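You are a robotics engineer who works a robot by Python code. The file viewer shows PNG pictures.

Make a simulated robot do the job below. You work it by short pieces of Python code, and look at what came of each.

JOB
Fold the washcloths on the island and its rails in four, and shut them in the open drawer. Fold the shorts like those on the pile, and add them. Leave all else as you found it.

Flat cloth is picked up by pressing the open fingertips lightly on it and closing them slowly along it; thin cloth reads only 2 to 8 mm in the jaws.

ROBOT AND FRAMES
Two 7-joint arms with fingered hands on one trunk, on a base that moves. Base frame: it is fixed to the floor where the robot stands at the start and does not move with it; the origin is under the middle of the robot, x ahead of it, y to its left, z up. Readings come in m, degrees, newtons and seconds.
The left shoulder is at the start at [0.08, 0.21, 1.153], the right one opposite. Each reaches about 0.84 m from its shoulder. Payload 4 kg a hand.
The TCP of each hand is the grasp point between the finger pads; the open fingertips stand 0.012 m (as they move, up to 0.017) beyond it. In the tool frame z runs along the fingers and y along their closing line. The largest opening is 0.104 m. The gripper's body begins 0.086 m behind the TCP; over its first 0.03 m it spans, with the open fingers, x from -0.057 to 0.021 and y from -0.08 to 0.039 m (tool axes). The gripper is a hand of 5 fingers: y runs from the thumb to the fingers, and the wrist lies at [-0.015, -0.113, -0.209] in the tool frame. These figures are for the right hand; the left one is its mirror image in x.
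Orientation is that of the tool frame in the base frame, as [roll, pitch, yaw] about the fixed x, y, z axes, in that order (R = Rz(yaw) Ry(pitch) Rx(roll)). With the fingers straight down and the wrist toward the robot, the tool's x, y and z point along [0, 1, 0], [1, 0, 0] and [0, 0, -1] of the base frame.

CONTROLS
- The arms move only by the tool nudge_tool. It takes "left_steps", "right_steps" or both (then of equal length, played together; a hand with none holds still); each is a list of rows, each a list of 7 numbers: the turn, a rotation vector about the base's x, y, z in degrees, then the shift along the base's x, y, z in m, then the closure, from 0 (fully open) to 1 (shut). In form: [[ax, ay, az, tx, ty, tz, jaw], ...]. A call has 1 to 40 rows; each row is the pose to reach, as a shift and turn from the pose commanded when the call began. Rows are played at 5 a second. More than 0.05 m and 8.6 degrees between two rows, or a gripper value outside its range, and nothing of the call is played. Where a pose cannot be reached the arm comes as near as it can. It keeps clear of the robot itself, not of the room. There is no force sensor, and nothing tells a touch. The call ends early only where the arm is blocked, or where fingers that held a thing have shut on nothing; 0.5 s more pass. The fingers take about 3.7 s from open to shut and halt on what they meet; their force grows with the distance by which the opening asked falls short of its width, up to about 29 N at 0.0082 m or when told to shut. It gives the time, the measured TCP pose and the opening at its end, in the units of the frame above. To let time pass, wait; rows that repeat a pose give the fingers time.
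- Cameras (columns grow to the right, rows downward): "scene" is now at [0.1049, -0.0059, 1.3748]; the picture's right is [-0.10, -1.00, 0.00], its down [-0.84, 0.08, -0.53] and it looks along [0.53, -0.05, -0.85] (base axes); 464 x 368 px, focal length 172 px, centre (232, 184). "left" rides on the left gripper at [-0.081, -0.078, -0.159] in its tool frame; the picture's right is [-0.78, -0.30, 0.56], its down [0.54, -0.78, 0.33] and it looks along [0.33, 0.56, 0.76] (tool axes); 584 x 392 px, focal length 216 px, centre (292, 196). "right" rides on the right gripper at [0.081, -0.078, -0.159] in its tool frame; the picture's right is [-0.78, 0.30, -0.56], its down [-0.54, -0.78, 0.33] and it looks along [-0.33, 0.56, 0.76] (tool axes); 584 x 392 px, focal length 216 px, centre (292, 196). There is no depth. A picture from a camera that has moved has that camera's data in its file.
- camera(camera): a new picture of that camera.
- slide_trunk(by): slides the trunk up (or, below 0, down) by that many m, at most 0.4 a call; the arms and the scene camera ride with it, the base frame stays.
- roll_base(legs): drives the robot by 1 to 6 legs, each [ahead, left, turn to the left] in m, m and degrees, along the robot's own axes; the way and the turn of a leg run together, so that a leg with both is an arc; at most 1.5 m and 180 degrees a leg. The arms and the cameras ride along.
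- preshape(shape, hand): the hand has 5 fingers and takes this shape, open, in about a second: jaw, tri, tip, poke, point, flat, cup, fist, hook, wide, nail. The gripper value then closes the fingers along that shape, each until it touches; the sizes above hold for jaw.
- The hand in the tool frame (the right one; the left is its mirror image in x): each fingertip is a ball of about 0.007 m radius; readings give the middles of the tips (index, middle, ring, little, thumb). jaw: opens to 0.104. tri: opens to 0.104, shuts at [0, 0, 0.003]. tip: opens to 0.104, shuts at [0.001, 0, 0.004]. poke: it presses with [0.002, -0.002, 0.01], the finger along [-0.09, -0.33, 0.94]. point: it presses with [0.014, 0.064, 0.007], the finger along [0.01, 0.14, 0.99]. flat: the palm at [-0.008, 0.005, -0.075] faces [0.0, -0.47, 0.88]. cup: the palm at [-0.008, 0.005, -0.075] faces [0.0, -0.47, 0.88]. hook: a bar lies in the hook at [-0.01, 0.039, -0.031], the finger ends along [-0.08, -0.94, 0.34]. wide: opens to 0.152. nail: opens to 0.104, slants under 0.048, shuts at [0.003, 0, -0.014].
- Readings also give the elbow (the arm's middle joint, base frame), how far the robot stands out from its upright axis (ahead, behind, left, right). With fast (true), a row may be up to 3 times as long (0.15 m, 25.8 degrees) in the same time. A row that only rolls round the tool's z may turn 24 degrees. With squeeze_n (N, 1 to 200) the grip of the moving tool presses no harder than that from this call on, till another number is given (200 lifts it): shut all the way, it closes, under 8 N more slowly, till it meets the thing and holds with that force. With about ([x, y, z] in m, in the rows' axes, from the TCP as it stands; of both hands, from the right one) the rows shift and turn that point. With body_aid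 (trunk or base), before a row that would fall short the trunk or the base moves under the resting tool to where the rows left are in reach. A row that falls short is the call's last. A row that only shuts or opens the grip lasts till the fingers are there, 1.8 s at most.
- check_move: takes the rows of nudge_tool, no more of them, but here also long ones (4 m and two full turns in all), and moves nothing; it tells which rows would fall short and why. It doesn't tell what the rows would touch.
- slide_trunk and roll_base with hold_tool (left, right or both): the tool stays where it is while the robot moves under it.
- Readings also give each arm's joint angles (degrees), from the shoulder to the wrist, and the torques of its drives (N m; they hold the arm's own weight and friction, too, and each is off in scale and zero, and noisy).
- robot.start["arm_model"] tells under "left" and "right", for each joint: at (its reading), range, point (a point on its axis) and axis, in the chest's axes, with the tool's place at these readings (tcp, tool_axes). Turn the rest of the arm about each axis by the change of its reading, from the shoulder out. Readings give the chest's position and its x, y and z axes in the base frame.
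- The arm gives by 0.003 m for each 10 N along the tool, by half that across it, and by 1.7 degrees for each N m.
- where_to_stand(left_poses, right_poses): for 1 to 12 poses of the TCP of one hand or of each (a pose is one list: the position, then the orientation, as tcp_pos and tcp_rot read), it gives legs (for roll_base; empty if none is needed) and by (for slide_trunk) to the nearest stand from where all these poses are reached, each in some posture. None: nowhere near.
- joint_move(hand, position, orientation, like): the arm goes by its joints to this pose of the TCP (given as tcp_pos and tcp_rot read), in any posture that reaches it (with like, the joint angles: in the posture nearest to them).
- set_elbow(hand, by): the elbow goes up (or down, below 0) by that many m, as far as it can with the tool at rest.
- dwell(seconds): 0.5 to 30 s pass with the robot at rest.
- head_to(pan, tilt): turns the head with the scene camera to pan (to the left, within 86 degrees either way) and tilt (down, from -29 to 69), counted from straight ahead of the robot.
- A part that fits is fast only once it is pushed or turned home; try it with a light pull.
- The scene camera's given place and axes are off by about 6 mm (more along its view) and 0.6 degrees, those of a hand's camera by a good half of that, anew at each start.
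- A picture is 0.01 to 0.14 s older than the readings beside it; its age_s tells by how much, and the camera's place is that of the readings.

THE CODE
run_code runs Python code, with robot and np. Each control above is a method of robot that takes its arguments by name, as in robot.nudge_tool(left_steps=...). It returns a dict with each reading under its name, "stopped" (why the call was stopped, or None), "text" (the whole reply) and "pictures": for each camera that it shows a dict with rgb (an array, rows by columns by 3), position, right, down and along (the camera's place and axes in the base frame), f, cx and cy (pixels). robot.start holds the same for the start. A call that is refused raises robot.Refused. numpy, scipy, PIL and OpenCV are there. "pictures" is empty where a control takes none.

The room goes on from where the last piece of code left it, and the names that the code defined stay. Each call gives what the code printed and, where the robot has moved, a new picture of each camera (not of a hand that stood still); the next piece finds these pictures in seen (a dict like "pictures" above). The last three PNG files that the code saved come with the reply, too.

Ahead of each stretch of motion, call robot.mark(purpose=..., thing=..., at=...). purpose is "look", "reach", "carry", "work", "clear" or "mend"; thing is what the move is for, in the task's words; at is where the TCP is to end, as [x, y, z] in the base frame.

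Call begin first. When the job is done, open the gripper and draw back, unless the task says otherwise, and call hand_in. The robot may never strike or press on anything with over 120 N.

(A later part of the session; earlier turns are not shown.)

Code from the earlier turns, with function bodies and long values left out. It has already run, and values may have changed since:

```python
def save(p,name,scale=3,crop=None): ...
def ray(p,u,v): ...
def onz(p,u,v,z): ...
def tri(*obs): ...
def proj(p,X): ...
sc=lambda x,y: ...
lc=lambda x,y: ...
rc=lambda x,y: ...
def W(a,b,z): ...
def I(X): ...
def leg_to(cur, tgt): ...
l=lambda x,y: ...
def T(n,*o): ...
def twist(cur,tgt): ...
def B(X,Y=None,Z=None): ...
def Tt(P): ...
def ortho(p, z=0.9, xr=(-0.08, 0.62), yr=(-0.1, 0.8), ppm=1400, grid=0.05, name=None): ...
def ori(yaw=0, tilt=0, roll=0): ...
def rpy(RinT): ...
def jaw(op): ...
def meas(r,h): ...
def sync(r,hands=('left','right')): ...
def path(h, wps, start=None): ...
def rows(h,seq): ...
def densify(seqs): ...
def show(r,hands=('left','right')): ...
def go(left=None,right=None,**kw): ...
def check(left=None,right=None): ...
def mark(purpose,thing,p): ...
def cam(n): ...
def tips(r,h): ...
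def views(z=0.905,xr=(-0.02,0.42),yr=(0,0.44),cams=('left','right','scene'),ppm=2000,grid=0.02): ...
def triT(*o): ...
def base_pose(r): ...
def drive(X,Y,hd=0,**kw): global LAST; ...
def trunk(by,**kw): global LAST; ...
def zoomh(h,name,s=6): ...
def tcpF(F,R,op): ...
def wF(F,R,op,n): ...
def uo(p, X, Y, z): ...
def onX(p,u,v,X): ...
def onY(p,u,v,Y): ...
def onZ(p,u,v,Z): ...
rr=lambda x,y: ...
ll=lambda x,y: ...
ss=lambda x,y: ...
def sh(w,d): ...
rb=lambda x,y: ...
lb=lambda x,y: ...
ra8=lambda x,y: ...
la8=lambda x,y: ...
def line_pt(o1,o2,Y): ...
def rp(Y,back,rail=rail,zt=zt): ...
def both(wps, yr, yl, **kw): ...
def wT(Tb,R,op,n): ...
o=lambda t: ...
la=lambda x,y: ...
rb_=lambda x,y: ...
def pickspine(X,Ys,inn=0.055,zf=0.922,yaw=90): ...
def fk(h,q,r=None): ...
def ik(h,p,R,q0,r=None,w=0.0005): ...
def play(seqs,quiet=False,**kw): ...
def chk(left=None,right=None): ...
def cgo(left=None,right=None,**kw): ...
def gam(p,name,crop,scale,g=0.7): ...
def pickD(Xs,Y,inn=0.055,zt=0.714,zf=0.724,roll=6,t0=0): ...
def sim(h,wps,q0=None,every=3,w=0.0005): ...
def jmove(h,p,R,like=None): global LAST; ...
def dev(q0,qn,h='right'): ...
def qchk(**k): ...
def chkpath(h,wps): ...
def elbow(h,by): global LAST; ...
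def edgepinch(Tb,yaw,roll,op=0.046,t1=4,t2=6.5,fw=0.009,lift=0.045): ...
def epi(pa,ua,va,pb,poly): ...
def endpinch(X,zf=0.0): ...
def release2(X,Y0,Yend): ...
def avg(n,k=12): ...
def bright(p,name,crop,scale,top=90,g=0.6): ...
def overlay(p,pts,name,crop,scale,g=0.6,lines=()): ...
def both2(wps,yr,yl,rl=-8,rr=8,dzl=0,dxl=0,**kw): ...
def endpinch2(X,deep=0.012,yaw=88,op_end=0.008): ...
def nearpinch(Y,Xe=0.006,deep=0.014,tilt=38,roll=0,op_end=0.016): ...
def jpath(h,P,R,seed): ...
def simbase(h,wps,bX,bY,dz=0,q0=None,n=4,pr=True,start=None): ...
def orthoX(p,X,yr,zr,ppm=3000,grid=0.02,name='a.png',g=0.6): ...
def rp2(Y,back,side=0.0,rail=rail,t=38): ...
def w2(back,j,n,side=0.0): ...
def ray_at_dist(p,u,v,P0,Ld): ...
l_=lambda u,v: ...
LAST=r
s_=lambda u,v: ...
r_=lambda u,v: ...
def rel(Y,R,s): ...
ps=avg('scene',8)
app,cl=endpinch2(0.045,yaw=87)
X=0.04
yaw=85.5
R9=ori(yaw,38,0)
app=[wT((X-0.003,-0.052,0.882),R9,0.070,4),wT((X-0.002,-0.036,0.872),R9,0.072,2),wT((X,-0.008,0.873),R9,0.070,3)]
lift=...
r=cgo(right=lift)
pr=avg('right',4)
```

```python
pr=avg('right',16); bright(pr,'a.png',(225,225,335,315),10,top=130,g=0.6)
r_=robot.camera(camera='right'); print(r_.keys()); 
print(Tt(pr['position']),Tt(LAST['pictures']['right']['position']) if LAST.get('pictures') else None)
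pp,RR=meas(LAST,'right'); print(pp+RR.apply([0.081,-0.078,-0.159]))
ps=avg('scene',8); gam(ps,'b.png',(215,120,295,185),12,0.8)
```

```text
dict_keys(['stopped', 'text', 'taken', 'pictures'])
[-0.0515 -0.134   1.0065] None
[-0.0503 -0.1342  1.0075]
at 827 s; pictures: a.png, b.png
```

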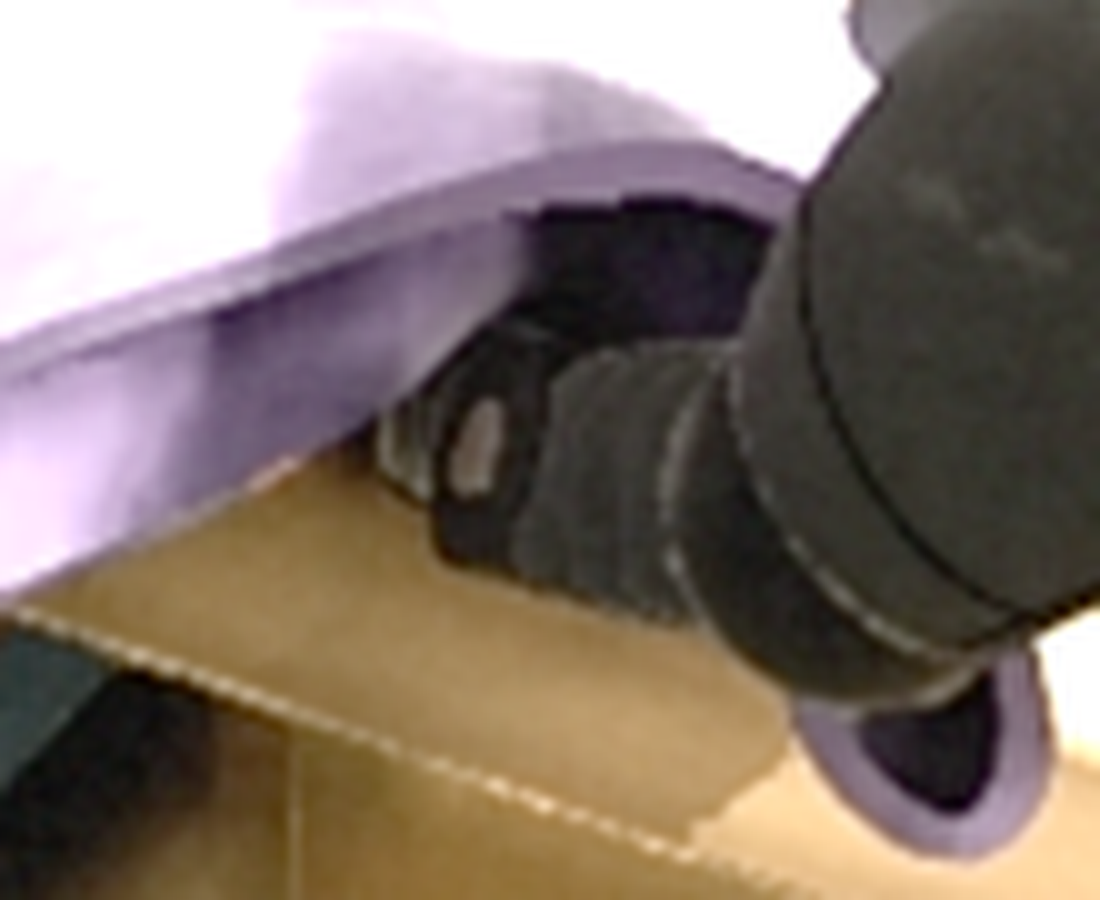

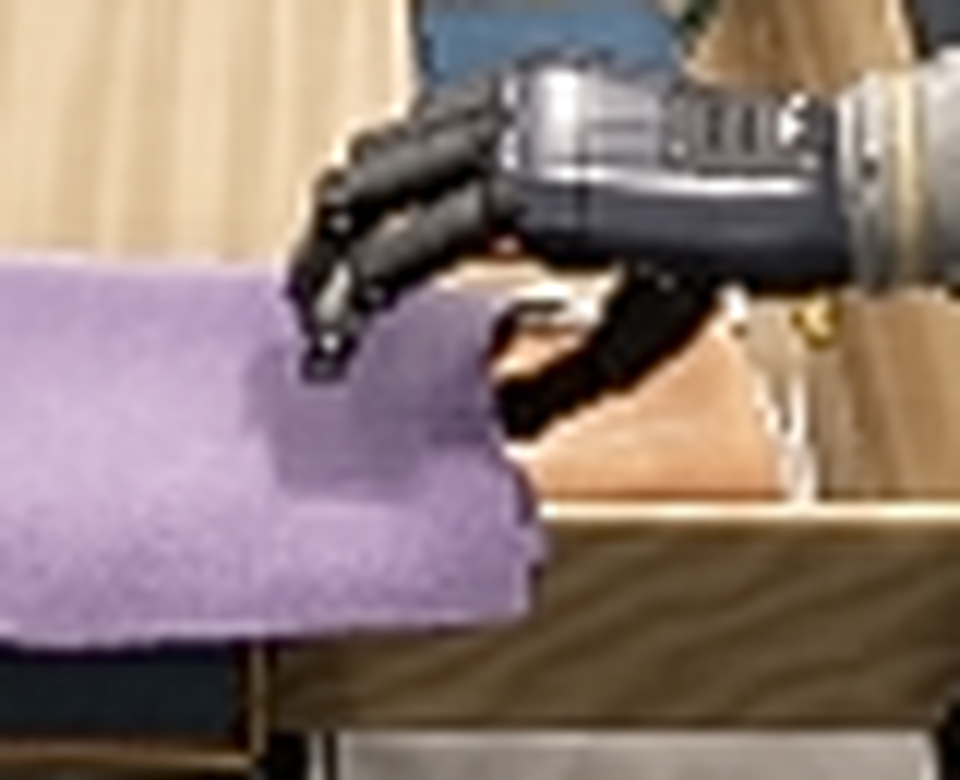

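```python
tp=tips(LAST,'right')
overlay(pr,[tp[4],(0.04,0.003,0.9),(0.02,0.003,0.9),(0.006,0.003,0.9),(0.06,0.003,0.9),(0.1,0.003,0.9),(0.14,0.003,0.9),(0.04,0.003,0.866),(0.1,0.003,0.866)],'a.png',(205,215,355,335),8,0.45)
print(LAST['text'][:1500])
```

```text
time: 826.6
left_tcp_pos: [1.0778, 0.4699, 1.0302]
left_tcp_rot: [157.6, 9.3, 9.8]
left_opening: 0.0658
left_shape: jaw
left_fingertips: [[-0.0058, 0.04, 0.0042], [0.0106, 0.0396, 0.0043], [0.0283, 0.0396, 0.0001], [0.0428, 0.0421, -0.0121], [0.0006, -0.0403, 0.0027]]
left_joint angles: [84.8, 45.9, -55.4, 119.2, 58.6, -74.2, 8.1]
left_joint torques: [-0.23, 7.22, 2.42, 1.85, 0.06, 1.2, -0.07]
left_elbow: [1.073, 0.869, 0.959]
right_tcp_pos: [0.7119, 0.3165, 0.9281]
right_tcp_rot: [142.7, -0.1, 99.0]
right_opening: 0.0382
right_shape: jaw
right_fingertips: [[0.0065, 0.0227, 0.0042], [-0.0119, 0.0263, 0.0043], [-0.0269, 0.0224, -0.0002], [-0.0424, 0.0245, -0.0123], [0.0008, -0.0301, 0.0021]]
right_joint angles: [41.2, 82.5, -111.8, 66.8, -2.3, 55.4, 72.7]
right_joint torques: [-4.0, 9.12, 7.53, 2.19, 0.93, -0.05, -0.02]
right_elbow: [0.307, 0.468, 1.145]
right joints allow a turn about the tool's z of: [250.0, -210.0]
trunk travel left (down, up): [-0.551, 0.289]
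robot x, y, heading: [0.6493, 0.85, -76.5]
stands out: [0.59, 0.27, 0.49, 0.49]
chest position: [0.6462, 0.8482, 1.1761]
chest axes: [[0.2353, -0.9719, -0.0016], [0.9719, 0.2353, 0.0014], [-0.0009, -0.0019, 1.0]]
head pan, tilt: [0.1, 58.0]
at 827 s; pictures: a.png
```

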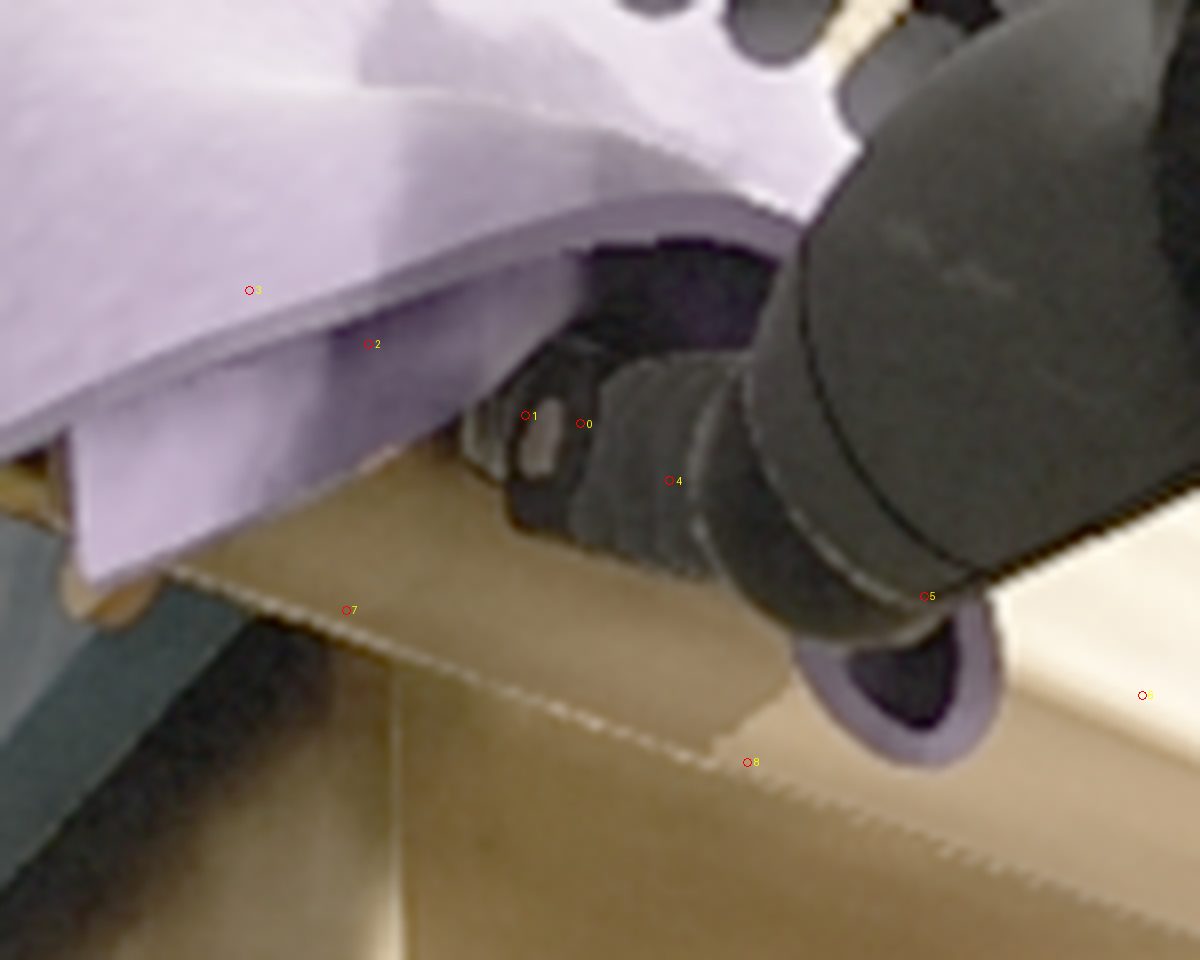

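```python
mark('mend','purple washcloth',(0.042,0.006,0.925))
r=cgo(right=[wT((X,-0.006,0.908),R9,0.036,2),wT((X-0.001,-0.015,0.905),R9,0.036,3)]); print(tips(r,'right').round(4))
pr=avg('right',12); gam(pr,'a.png',(205,205,355,335),8,0.45)
```

```text
right T [0.041  0.0042 0.9232] err mm [0.6 1.4 0.4] rot err [-0.2  0.1  0.2] open 0.0382 q [  43.   82. -112.   66.   -2.   58.   72.] elbow [-0.2  -0.35  1.14]
[[ 0.0365  0.0271  0.9361]
 [ 0.0537  0.0253  0.9357]
 [ 0.0696  0.0216  0.9387]
 [ 0.0847  0.015   0.9497]
 [ 0.0396 -0.015   0.9055]]
at 828 s; pictures: scene, right, a.png
```

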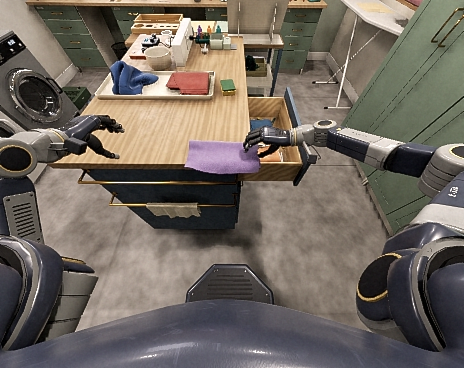

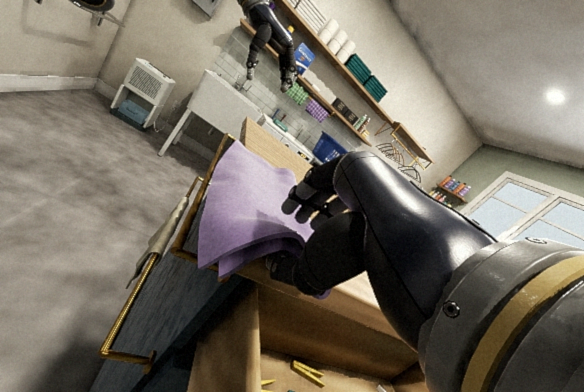

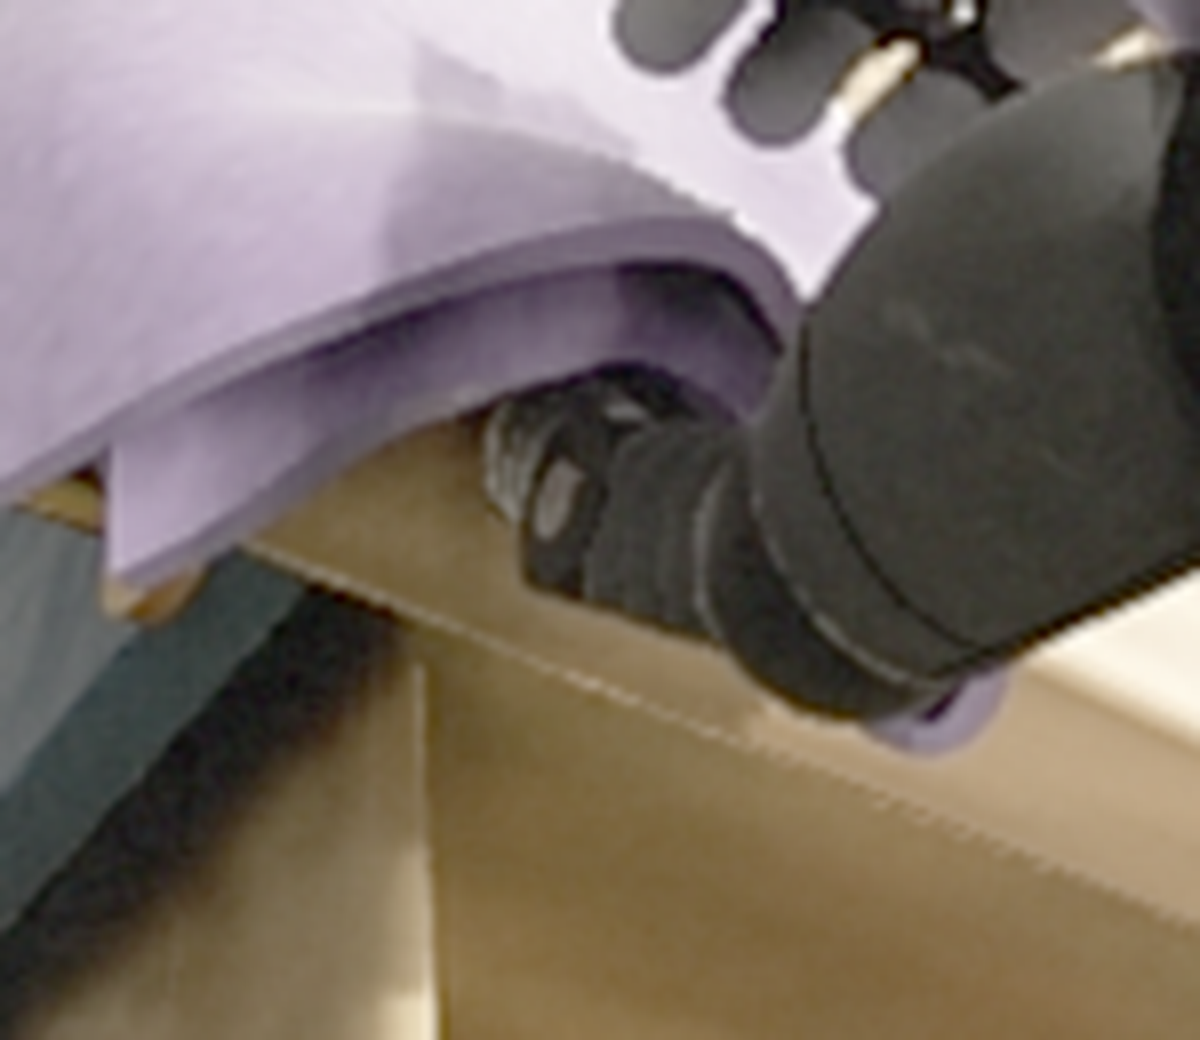

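```python
print(onZ(pr,205+620/8,205+365/8,0.914).round(3),onZ(pr,205+660/8,205+245/8,0.922).round(3))
mark('reach','purple washcloth',(0.042,0.014,0.925))
r=cgo(right=[wT((X,-0.010,0.9095),R9,0.033,2),wT((X,0.001,0.9115),R9,0.028,3)]); print(tips(r,'right').round(4))
pr=avg('right',12); gam(pr,'a.png',(205,205,355,335),8,0.45)
```

```text
[ 0.037 -0.009  0.914] [0.038 0.003 0.922]
right T [0.0415 0.0168 0.9273] err mm [0.3 1.1 0.5] rot err [-0.2  0.2  0.2] open 0.0278 q [  42.   82. -112.   67.   -2.   56.   72.] elbow [-0.2  -0.34  1.14]
[[0.0374 0.0363 0.9367]
 [0.0535 0.0352 0.9374]
 [0.0696 0.0314 0.9403]
 [0.0845 0.0247 0.9497]
 [0.0404 0.0017 0.9128]]
at 830 s; pictures: scene, right, a.png
```

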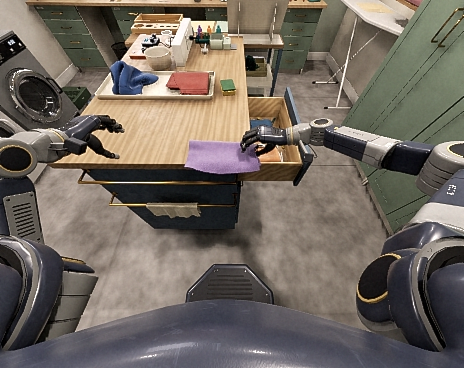

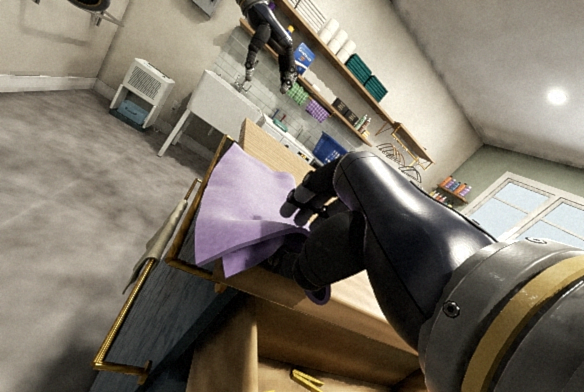

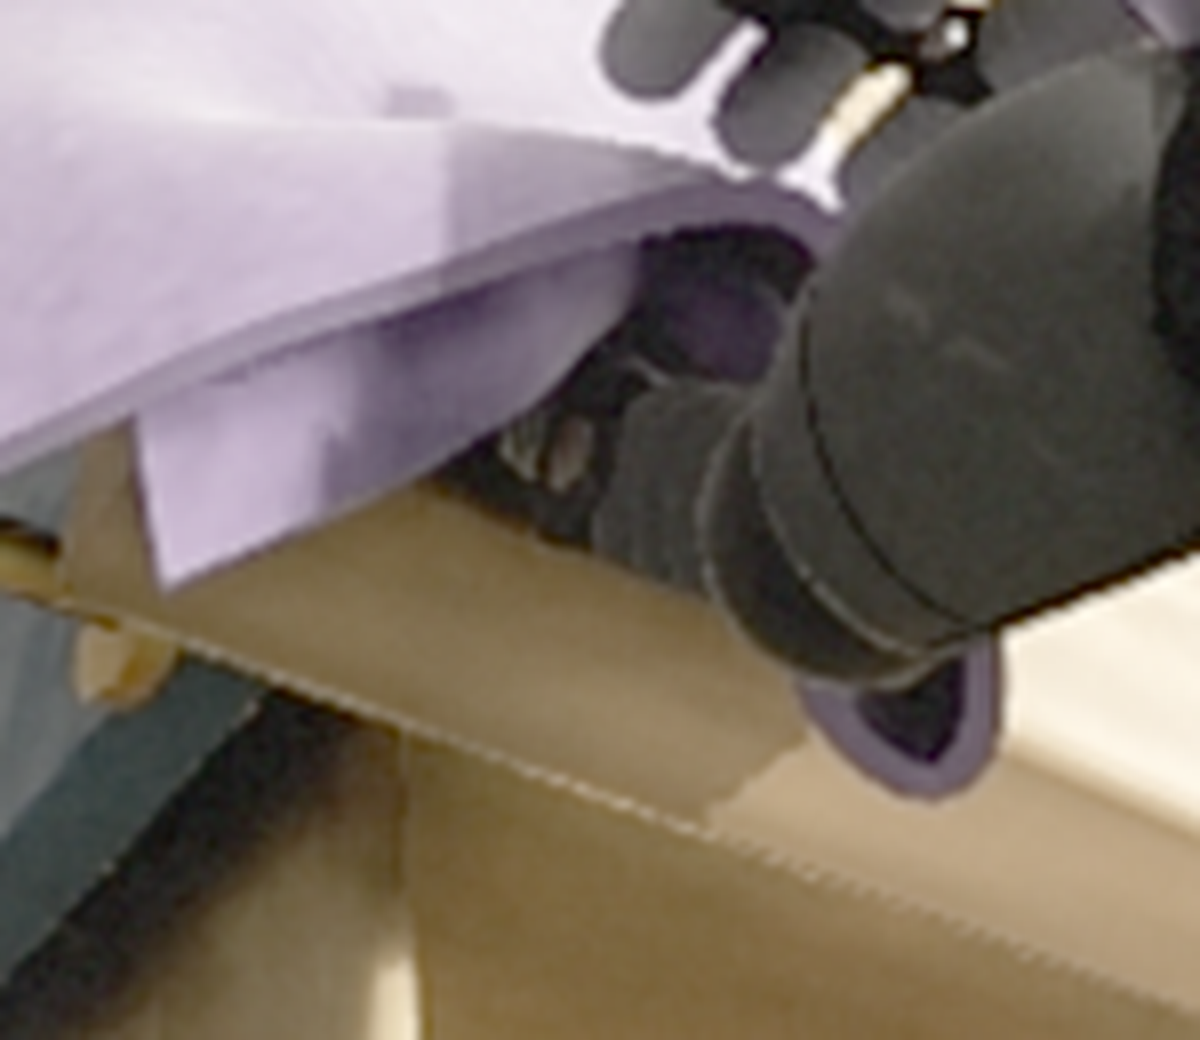

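```python
w3=wT((X,0.002,0.912),R9,0.008,4)
cl=[w3,(w3[0]+[0,0,0.0005],R9,1,2),(None,None,1,1),((X+0.001,0.019,0.955),ori(yaw,34,0),1,4)]
r=cgo(right=cl,squeeze_n=12); print(tips(r,'right').round(4))
pr=avg('right',8); gam(pr,'a.png',(175,165,375,365),5,0.5)
ps=avg('scene',8); gam(ps,'b.png',(175,115,295,185),9,0.8)
```

```text
right T [0.0403 0.0202 0.9556] err mm [-0.7  1.2  0.6] rot err [0.1 0.1 0.2] open 0.002 q [  42.   89. -112.   71.   -2.   53.   77.] elbow [-0.2  -0.34  1.18]
[[0.0351 0.0291 0.9561]
 [0.0521 0.0277 0.9556]
 [0.0672 0.0203 0.9554]
 [0.0808 0.0123 0.9672]
 [0.0401 0.0128 0.9475]]
at 834 s; pictures: scene, right, a.png, b.png
```

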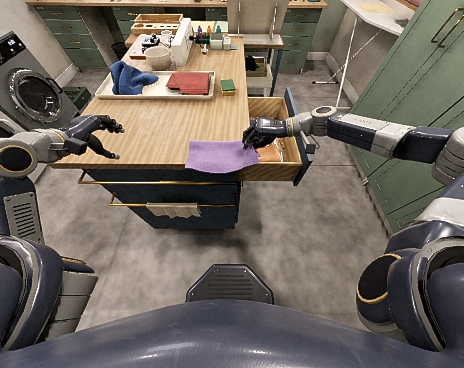

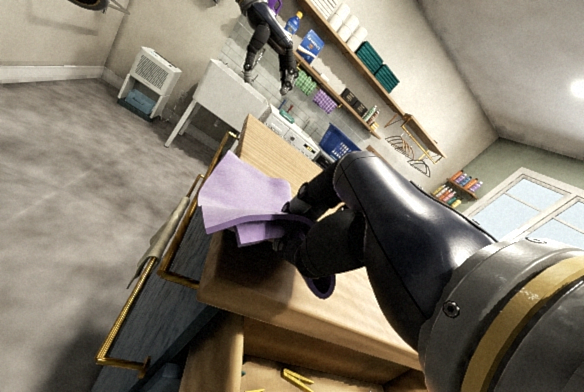

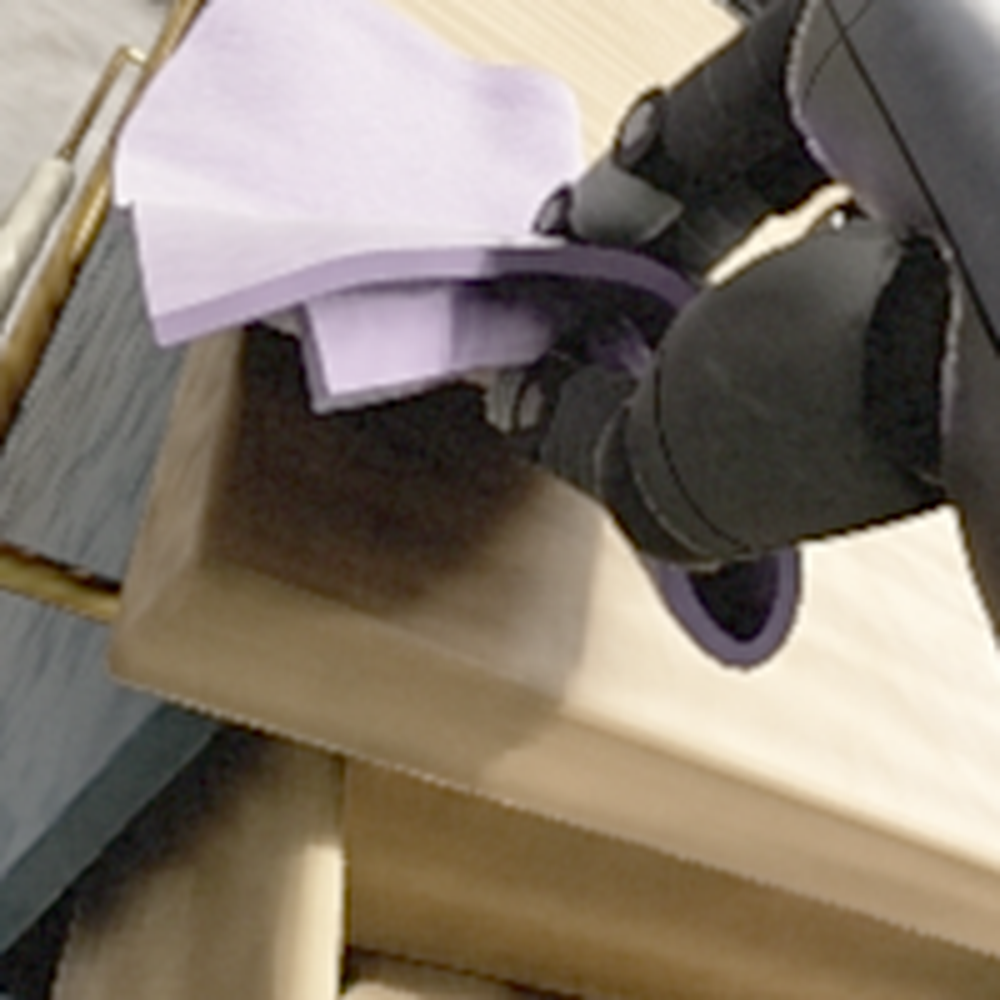

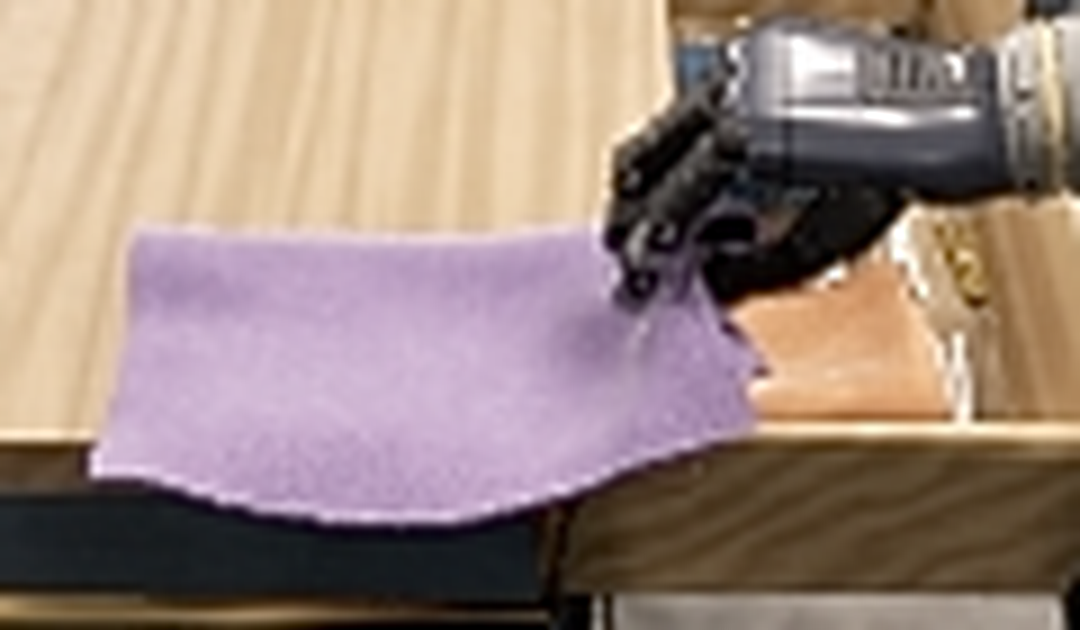

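```python
mark('work','purple washcloth',(0.058,0.19,0.945))
r=cgo(right=[((0.045,0.054,0.987),ori(yaw,22,0),1,4),((0.050,0.109,0.996),ori(yaw,8,0),1,5),((0.055,0.160,0.978),ori(yaw,-5,0),1,5),((0.058,0.190,0.945),ori(yaw,-14,0),1,5)])
print(tips(r,'right').round(4))
views(0.912,(-0.06,0.2),(0.0,0.32),ppm=2800)
```

```text
right T [0.0579 0.1913 0.9454] err mm [-0.1  1.3  0.4] rot err [-0.1 -0.3  0.2] open 0.0013 q [ -11.  104. -127.   44.  -36.   59.  134.] elbow [-0.13 -0.09  1.26]
[[0.0522 0.1965 0.9396]
 [0.0695 0.1953 0.9411]
 [0.0848 0.1905 0.9439]
 [0.1    0.1931 0.9565]
 [0.0575 0.181  0.9453]]
at 838 s; pictures: scene, right, a.png, b.png, c.png
```

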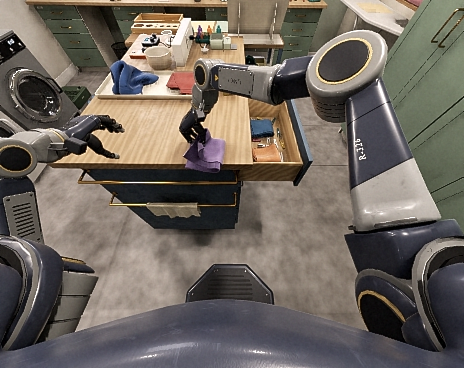

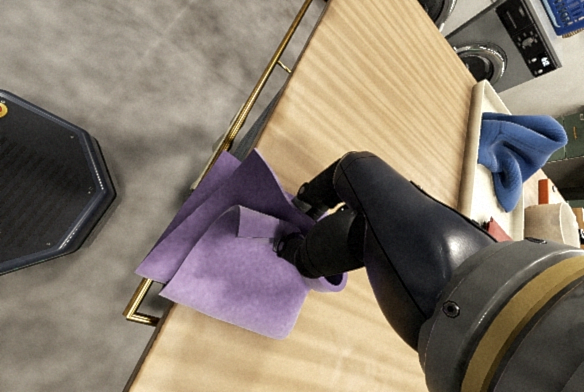

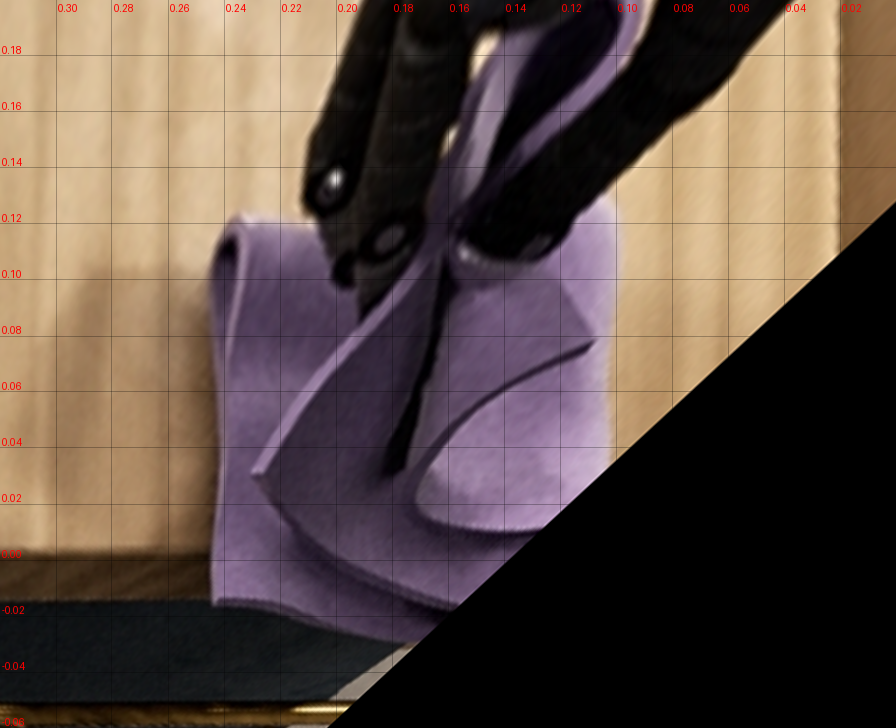

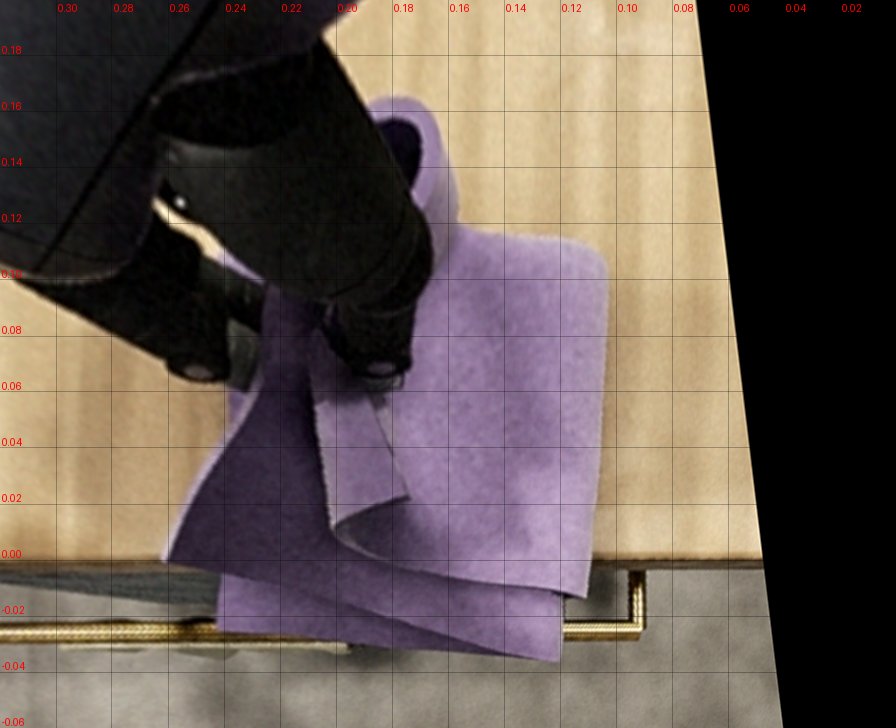

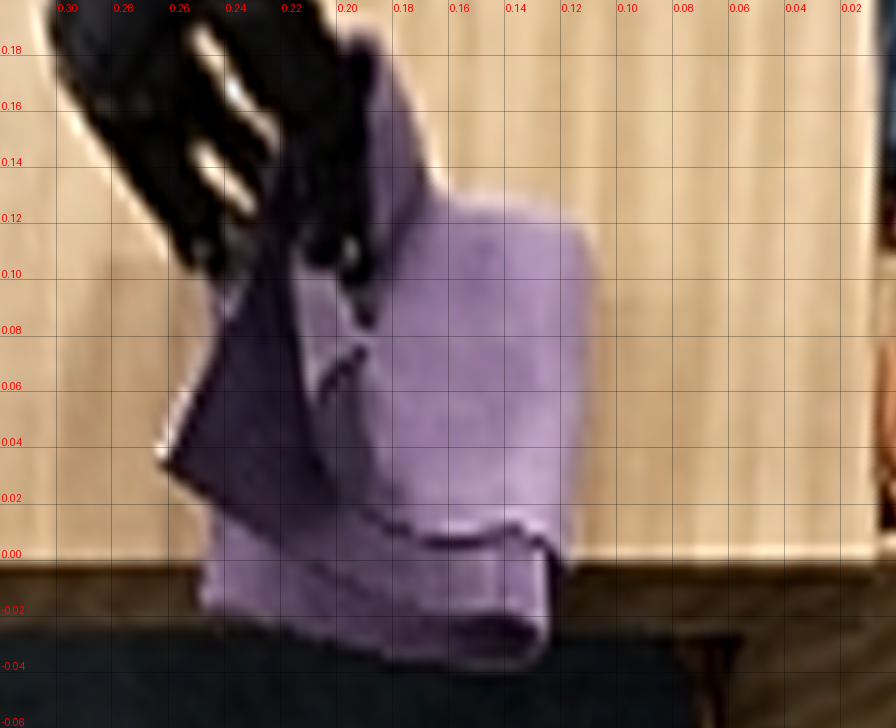

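```python
w=[((0.057,0.198,0.944),ori(yaw+1,-14,0),1,2)]+release2(0.054,0.200,0.243)
mark('clear','purple washcloth',w[-1][0])
r=cgo(right=w)
views(0.912,(-0.06,0.2),(0.0,0.32),ppm=2800)
```

```text
right T [0.0543 0.1185 0.9857] err mm [0.3 0.5 0.7] rot err [ 0.2 -0.2 -0.1] open 0.0685 q [  20.   99. -107.   65.  -27.   51.  110.] elbow [-0.14 -0.25  1.23]
at 843 s; pictures: scene, right, a.png, b.png, c.png
```

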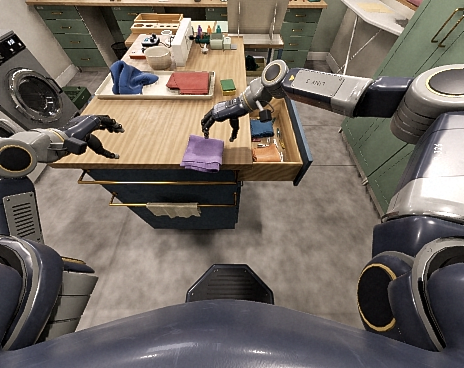

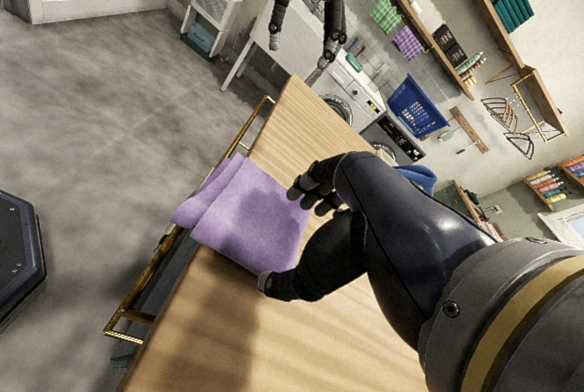

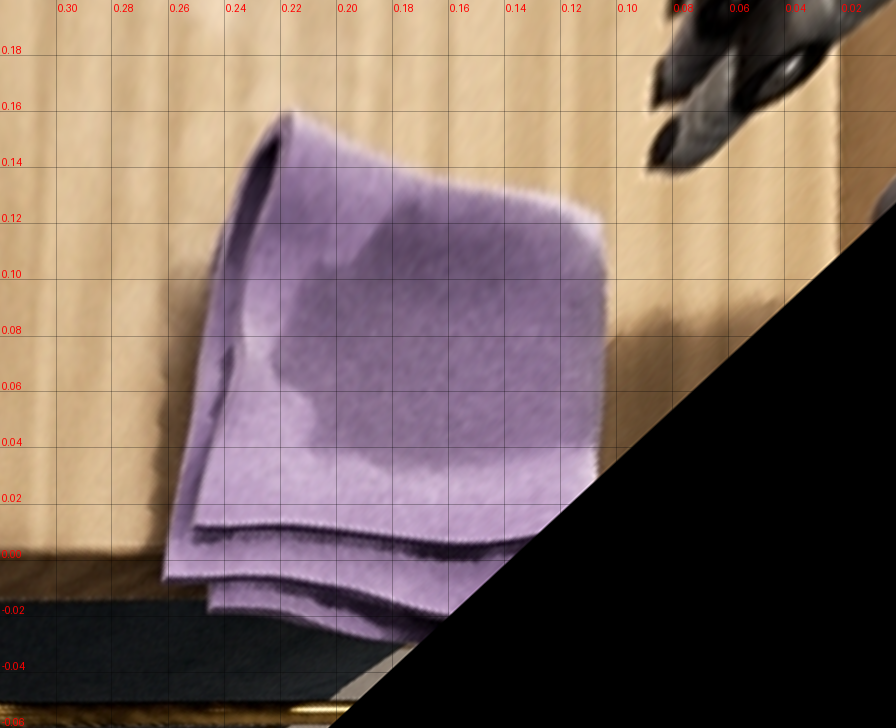

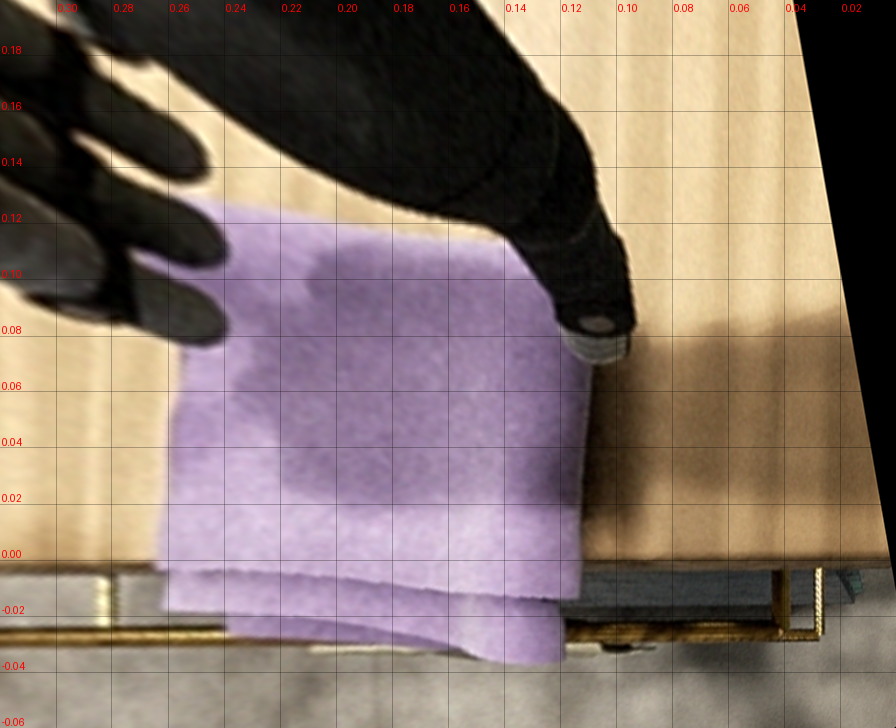

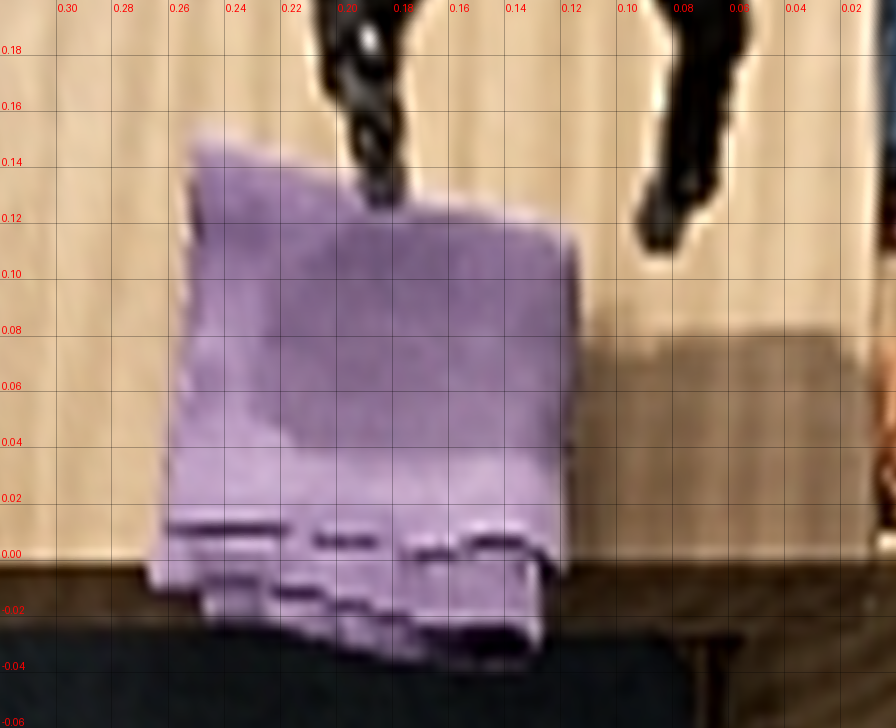

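```python
q1=jpath('right',(0.0,-0.12,1.03),ori(8,30,5),[90,62,-84,130,44,-50,32])
mark('clear','purple washcloth',(0.0,-0.12,1.03))
jmove('right',(0.0,-0.12,1.03),ori(8,30,5),like=q1)
mark('reach','purple washcloth',(-0.045,0.20,0.955))
w=[((-0.04,0.29,0.99),ori(0,30,-4),jaw(0.066),6),((-0.05,0.20,0.955),ori(0,36,0),jaw(0.07),6)]
sim('left',w)
```

```text
q1 [ 77.  60. -82. 129.  33. -57.  41.] 0.0 elb [-0.37 -0.39  1.02]
    [0.064 0.128 1.008] min tip z 0.985
    [0.086 0.105 1.038] min tip z 1.008
    [0.102 0.052 1.059] min tip z 1.027
    [ 0.096 -0.015  1.062] min tip z 1.03
    [ 0.061 -0.076  1.05 ] min tip z 1.022
None
right T [ 0.0001 -0.1201  1.0296] err mm [0. 0. 0.] rot err [0. 0. 0.] open 0.0685 q [ 77.  58. -80. 129.  34. -58.  38.] elbow [-0.37 -0.38  1.01]
[-0.03  0.36  1.01] [ 85.  36. -64. 128.  43. -72.  11.] 0.0 elb [-0.42  0.46  0.93] wr [-0.22  0.4   1.15]
[-0.04  0.29  0.99] [ 91.  17. -87. 137.  14. -69.  11.] 0.0 elb [-0.43  0.37  0.89] wr [-0.24  0.32  1.11]
[-0.05  0.23  0.97] [ 100.   19. -121.  136.  -14.  -63.   32.] 0.0 elb [-0.45  0.39  0.9 ] wr [-0.26  0.25  1.08]
[-0.05  0.2   0.96] [  97.   19. -133.  133.  -33.  -63.   44.] 0.0 elb [-0.44  0.4   0.9 ] wr [-0.26  0.22  1.06]
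at 846 s; pictures: scene, right
```

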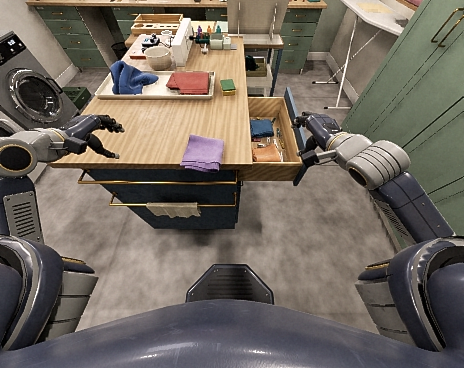

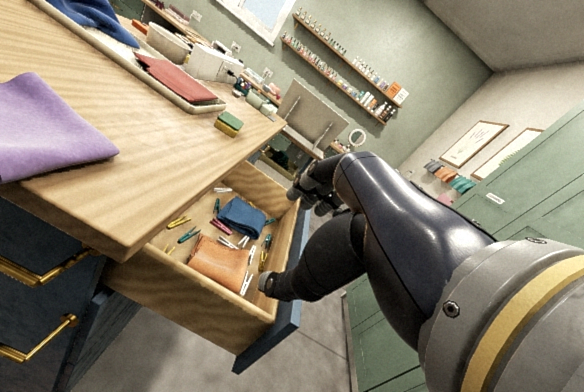

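```python
P=(-0.05,0.20,0.955);Rh=ori(0,36,0)
for seed in ([90,60,-110,130,0,-45,60],[85,50,-120,133,-10,-50,60],[80,75,-110,130,10,-35,60]):
    q1=jpath('left',P,Rh,seed)
```

```text
q1 [  73.   35. -119.  133.  -31.  -73.   61.] 0.0 elb [-0.38  0.47  0.93]
    [-0.017  0.387  0.987] min tip z 0.972
    [-0.015  0.36   0.956] min tip z 0.942
    [-0.017  0.328  0.938] min tip z 0.922
    [-0.022  0.291  0.932] min tip z 0.914
    [-0.032  0.248  0.938] min tip z 0.916
q1 [  76.   32. -120.  133.  -32.  -71.   58.] 0.0 elb [-0.39  0.46  0.93]
    [-0.017  0.388  0.986] min tip z 0.971
    [-0.016  0.362  0.954] min tip z 0.94
    [-0.018  0.33   0.935] min tip z 0.92
    [-0.023  0.292  0.93 ] min tip z 0.912
    [-0.033  0.248  0.937] min tip z 0.915
q1 [  66.   43. -118.  133.  -29.  -78.   69.] 0.0 elb [-0.34  0.49  0.96]
    [-0.016  0.383  0.989] min tip z 0.975
    [-0.014  0.355  0.96 ] min tip z 0.946
    [-0.016  0.324  0.943] min tip z 0.928
    [-0.021  0.287  0.937] min tip z 0.919
    [-0.031  0.246  0.942] min tip z 0.92
at 846 s; pictures: none, as the robot has not moved
```

```python
r=cgo(left=w); show(r,('left',))
pl=avg('left',8); gam(pl,'a.png',(260,150,460,330),5,0.55)
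views(0.905,(-0.08,0.18),(0.04,0.32),ppm=2800,cams=('scene',)) if False else None
ps=avg('scene',8); gam(ps,'b.png',(165,120,245,185),12,0.8)
```

```text
left T [-0.0507  0.2002  0.9547] err mm [-0.7  0.2 -0.3] rot err [-0.2  0.  -0.1] open 0.0698 q [  91.   23. -129.  133.  -33.  -65.   49.] elbow [-0.43  0.42  0.9 ]
left T [-0.0507  0.2002  0.9547] err mm [-0.7  0.2 -0.3] rot err [-0.2  0.  -0.1] open 0.0698 q [  91.   23. -129.  133.  -33.  -65.   49.] elbow [-0.43  0.42  0.9 ]
at 849 s; pictures: scene, left, a.png, b.png
```

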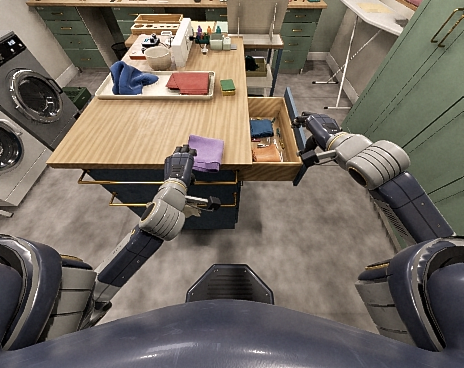

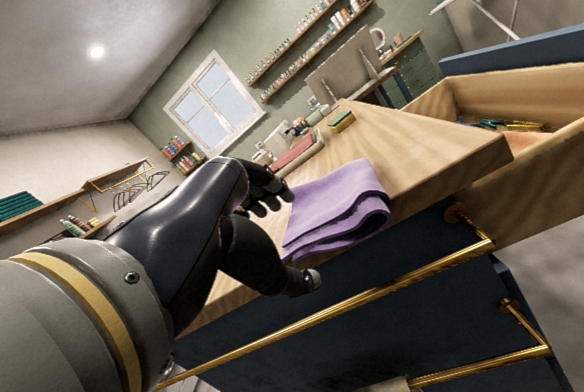

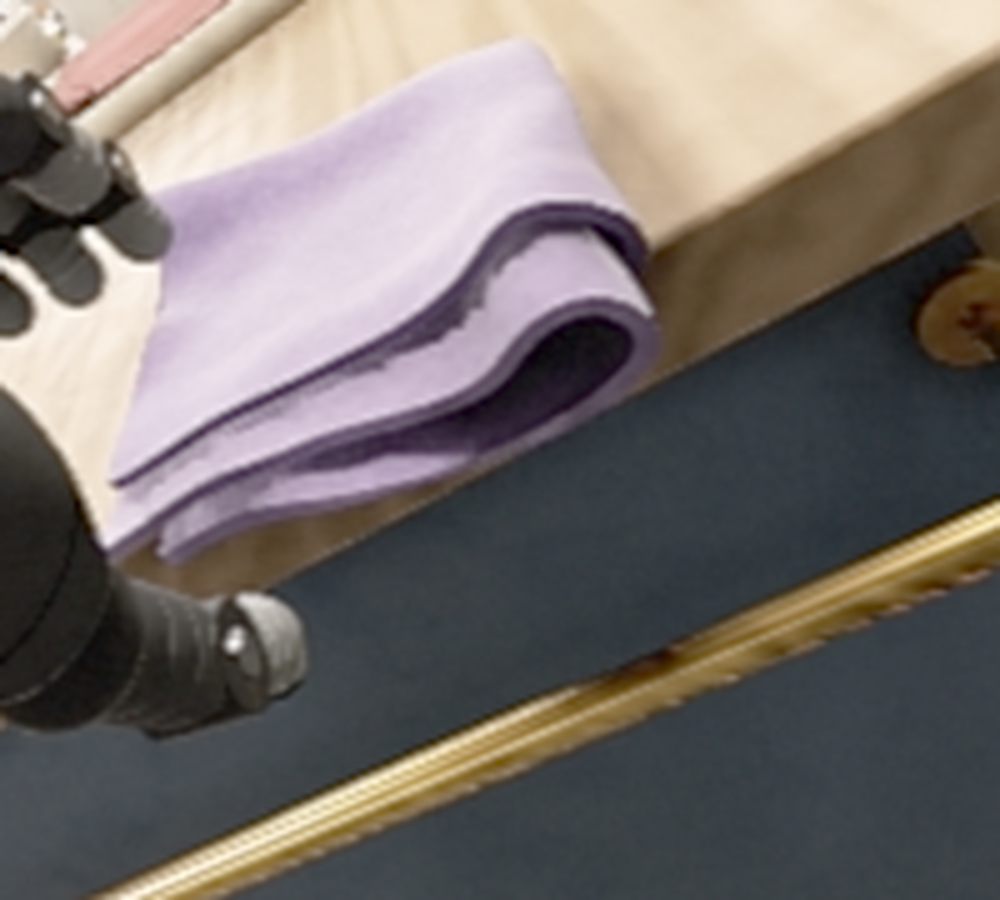

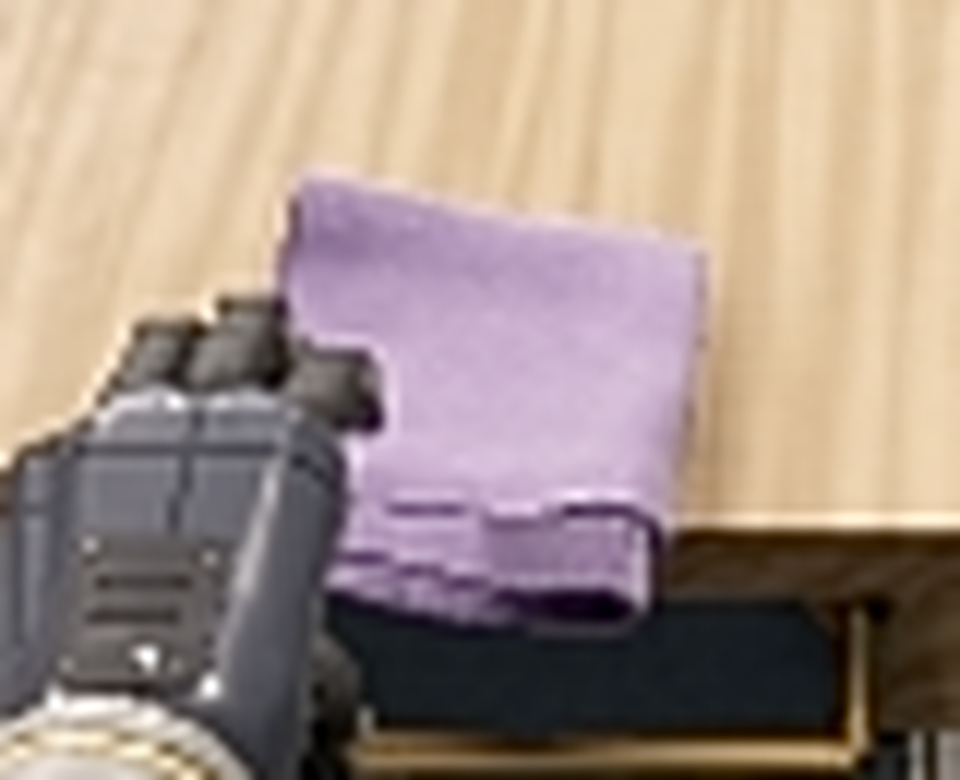

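```python
for nm,(u,v) in {'L2a':(380,495),'L2b':(300,515),'L2c':(480,470),'L2 loop':(600,420)}.items():
    print(nm,[onX(pl,260+u/5,150+v/5,Xx).round(3) for Xx in (-0.022,-0.028,-0.034)])
print(triT((pl,260+655/5,150+350/5),(ps,165+648/12,120+605/12)))
print(triT((pl,260+645/5,150+255/5),(ps,165+668/12,120+535/12)))
for u,v in ((420,612),(500,628),(560,632)): print([onZ(ps,165+u/12,120+v/12,z).round(3) for z in (0.885,0.895)])
for nm,(u,v) in {'L4':(300,385),'L3':(340,445)}.items():
    print(nm,[onZ(pl,260+u/5,150+v/5,z).round(3) for z in (0.905,0.91,0.915)])
```

```text
L2a [array([-0.022,  0.189,  0.901]), array([-0.028,  0.186,  0.905]), array([-0.034,  0.184,  0.909])]
L2b [array([-0.022,  0.206,  0.906]), array([-0.028,  0.203,  0.91 ]), array([-0.034,  0.2  ,  0.914])]
L2c [array([-0.022,  0.168,  0.894]), array([-0.028,  0.167,  0.899]), array([-0.034,  0.165,  0.904])]
L2 loop [array([-0.022,  0.143,  0.892]), array([-0.028,  0.142,  0.896]), array([-0.034,  0.141,  0.901])]
(array([-0.019,  0.127,  0.898]), [0.0005, 0.0005])
(array([0.001, 0.12 , 0.905]), [0.002, 0.002])
[array([-0.012,  0.199,  0.885]), array([-0.02 ,  0.196,  0.895])]
[array([-0.018,  0.174,  0.885]), array([-0.025,  0.172,  0.895])]
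[array([-0.02 ,  0.155,  0.885]), array([-0.027,  0.154,  0.895])]
L4 [array([0.028, 0.204, 0.905]), array([0.019, 0.201, 0.91 ]), array([0.01 , 0.198, 0.915])]
L3 [array([-0.005,  0.195,  0.905]), array([-0.013,  0.192,  0.91 ]), array([-0.02 ,  0.189,  0.915])]
at 849 s; pictures: none, as the robot has not moved
```

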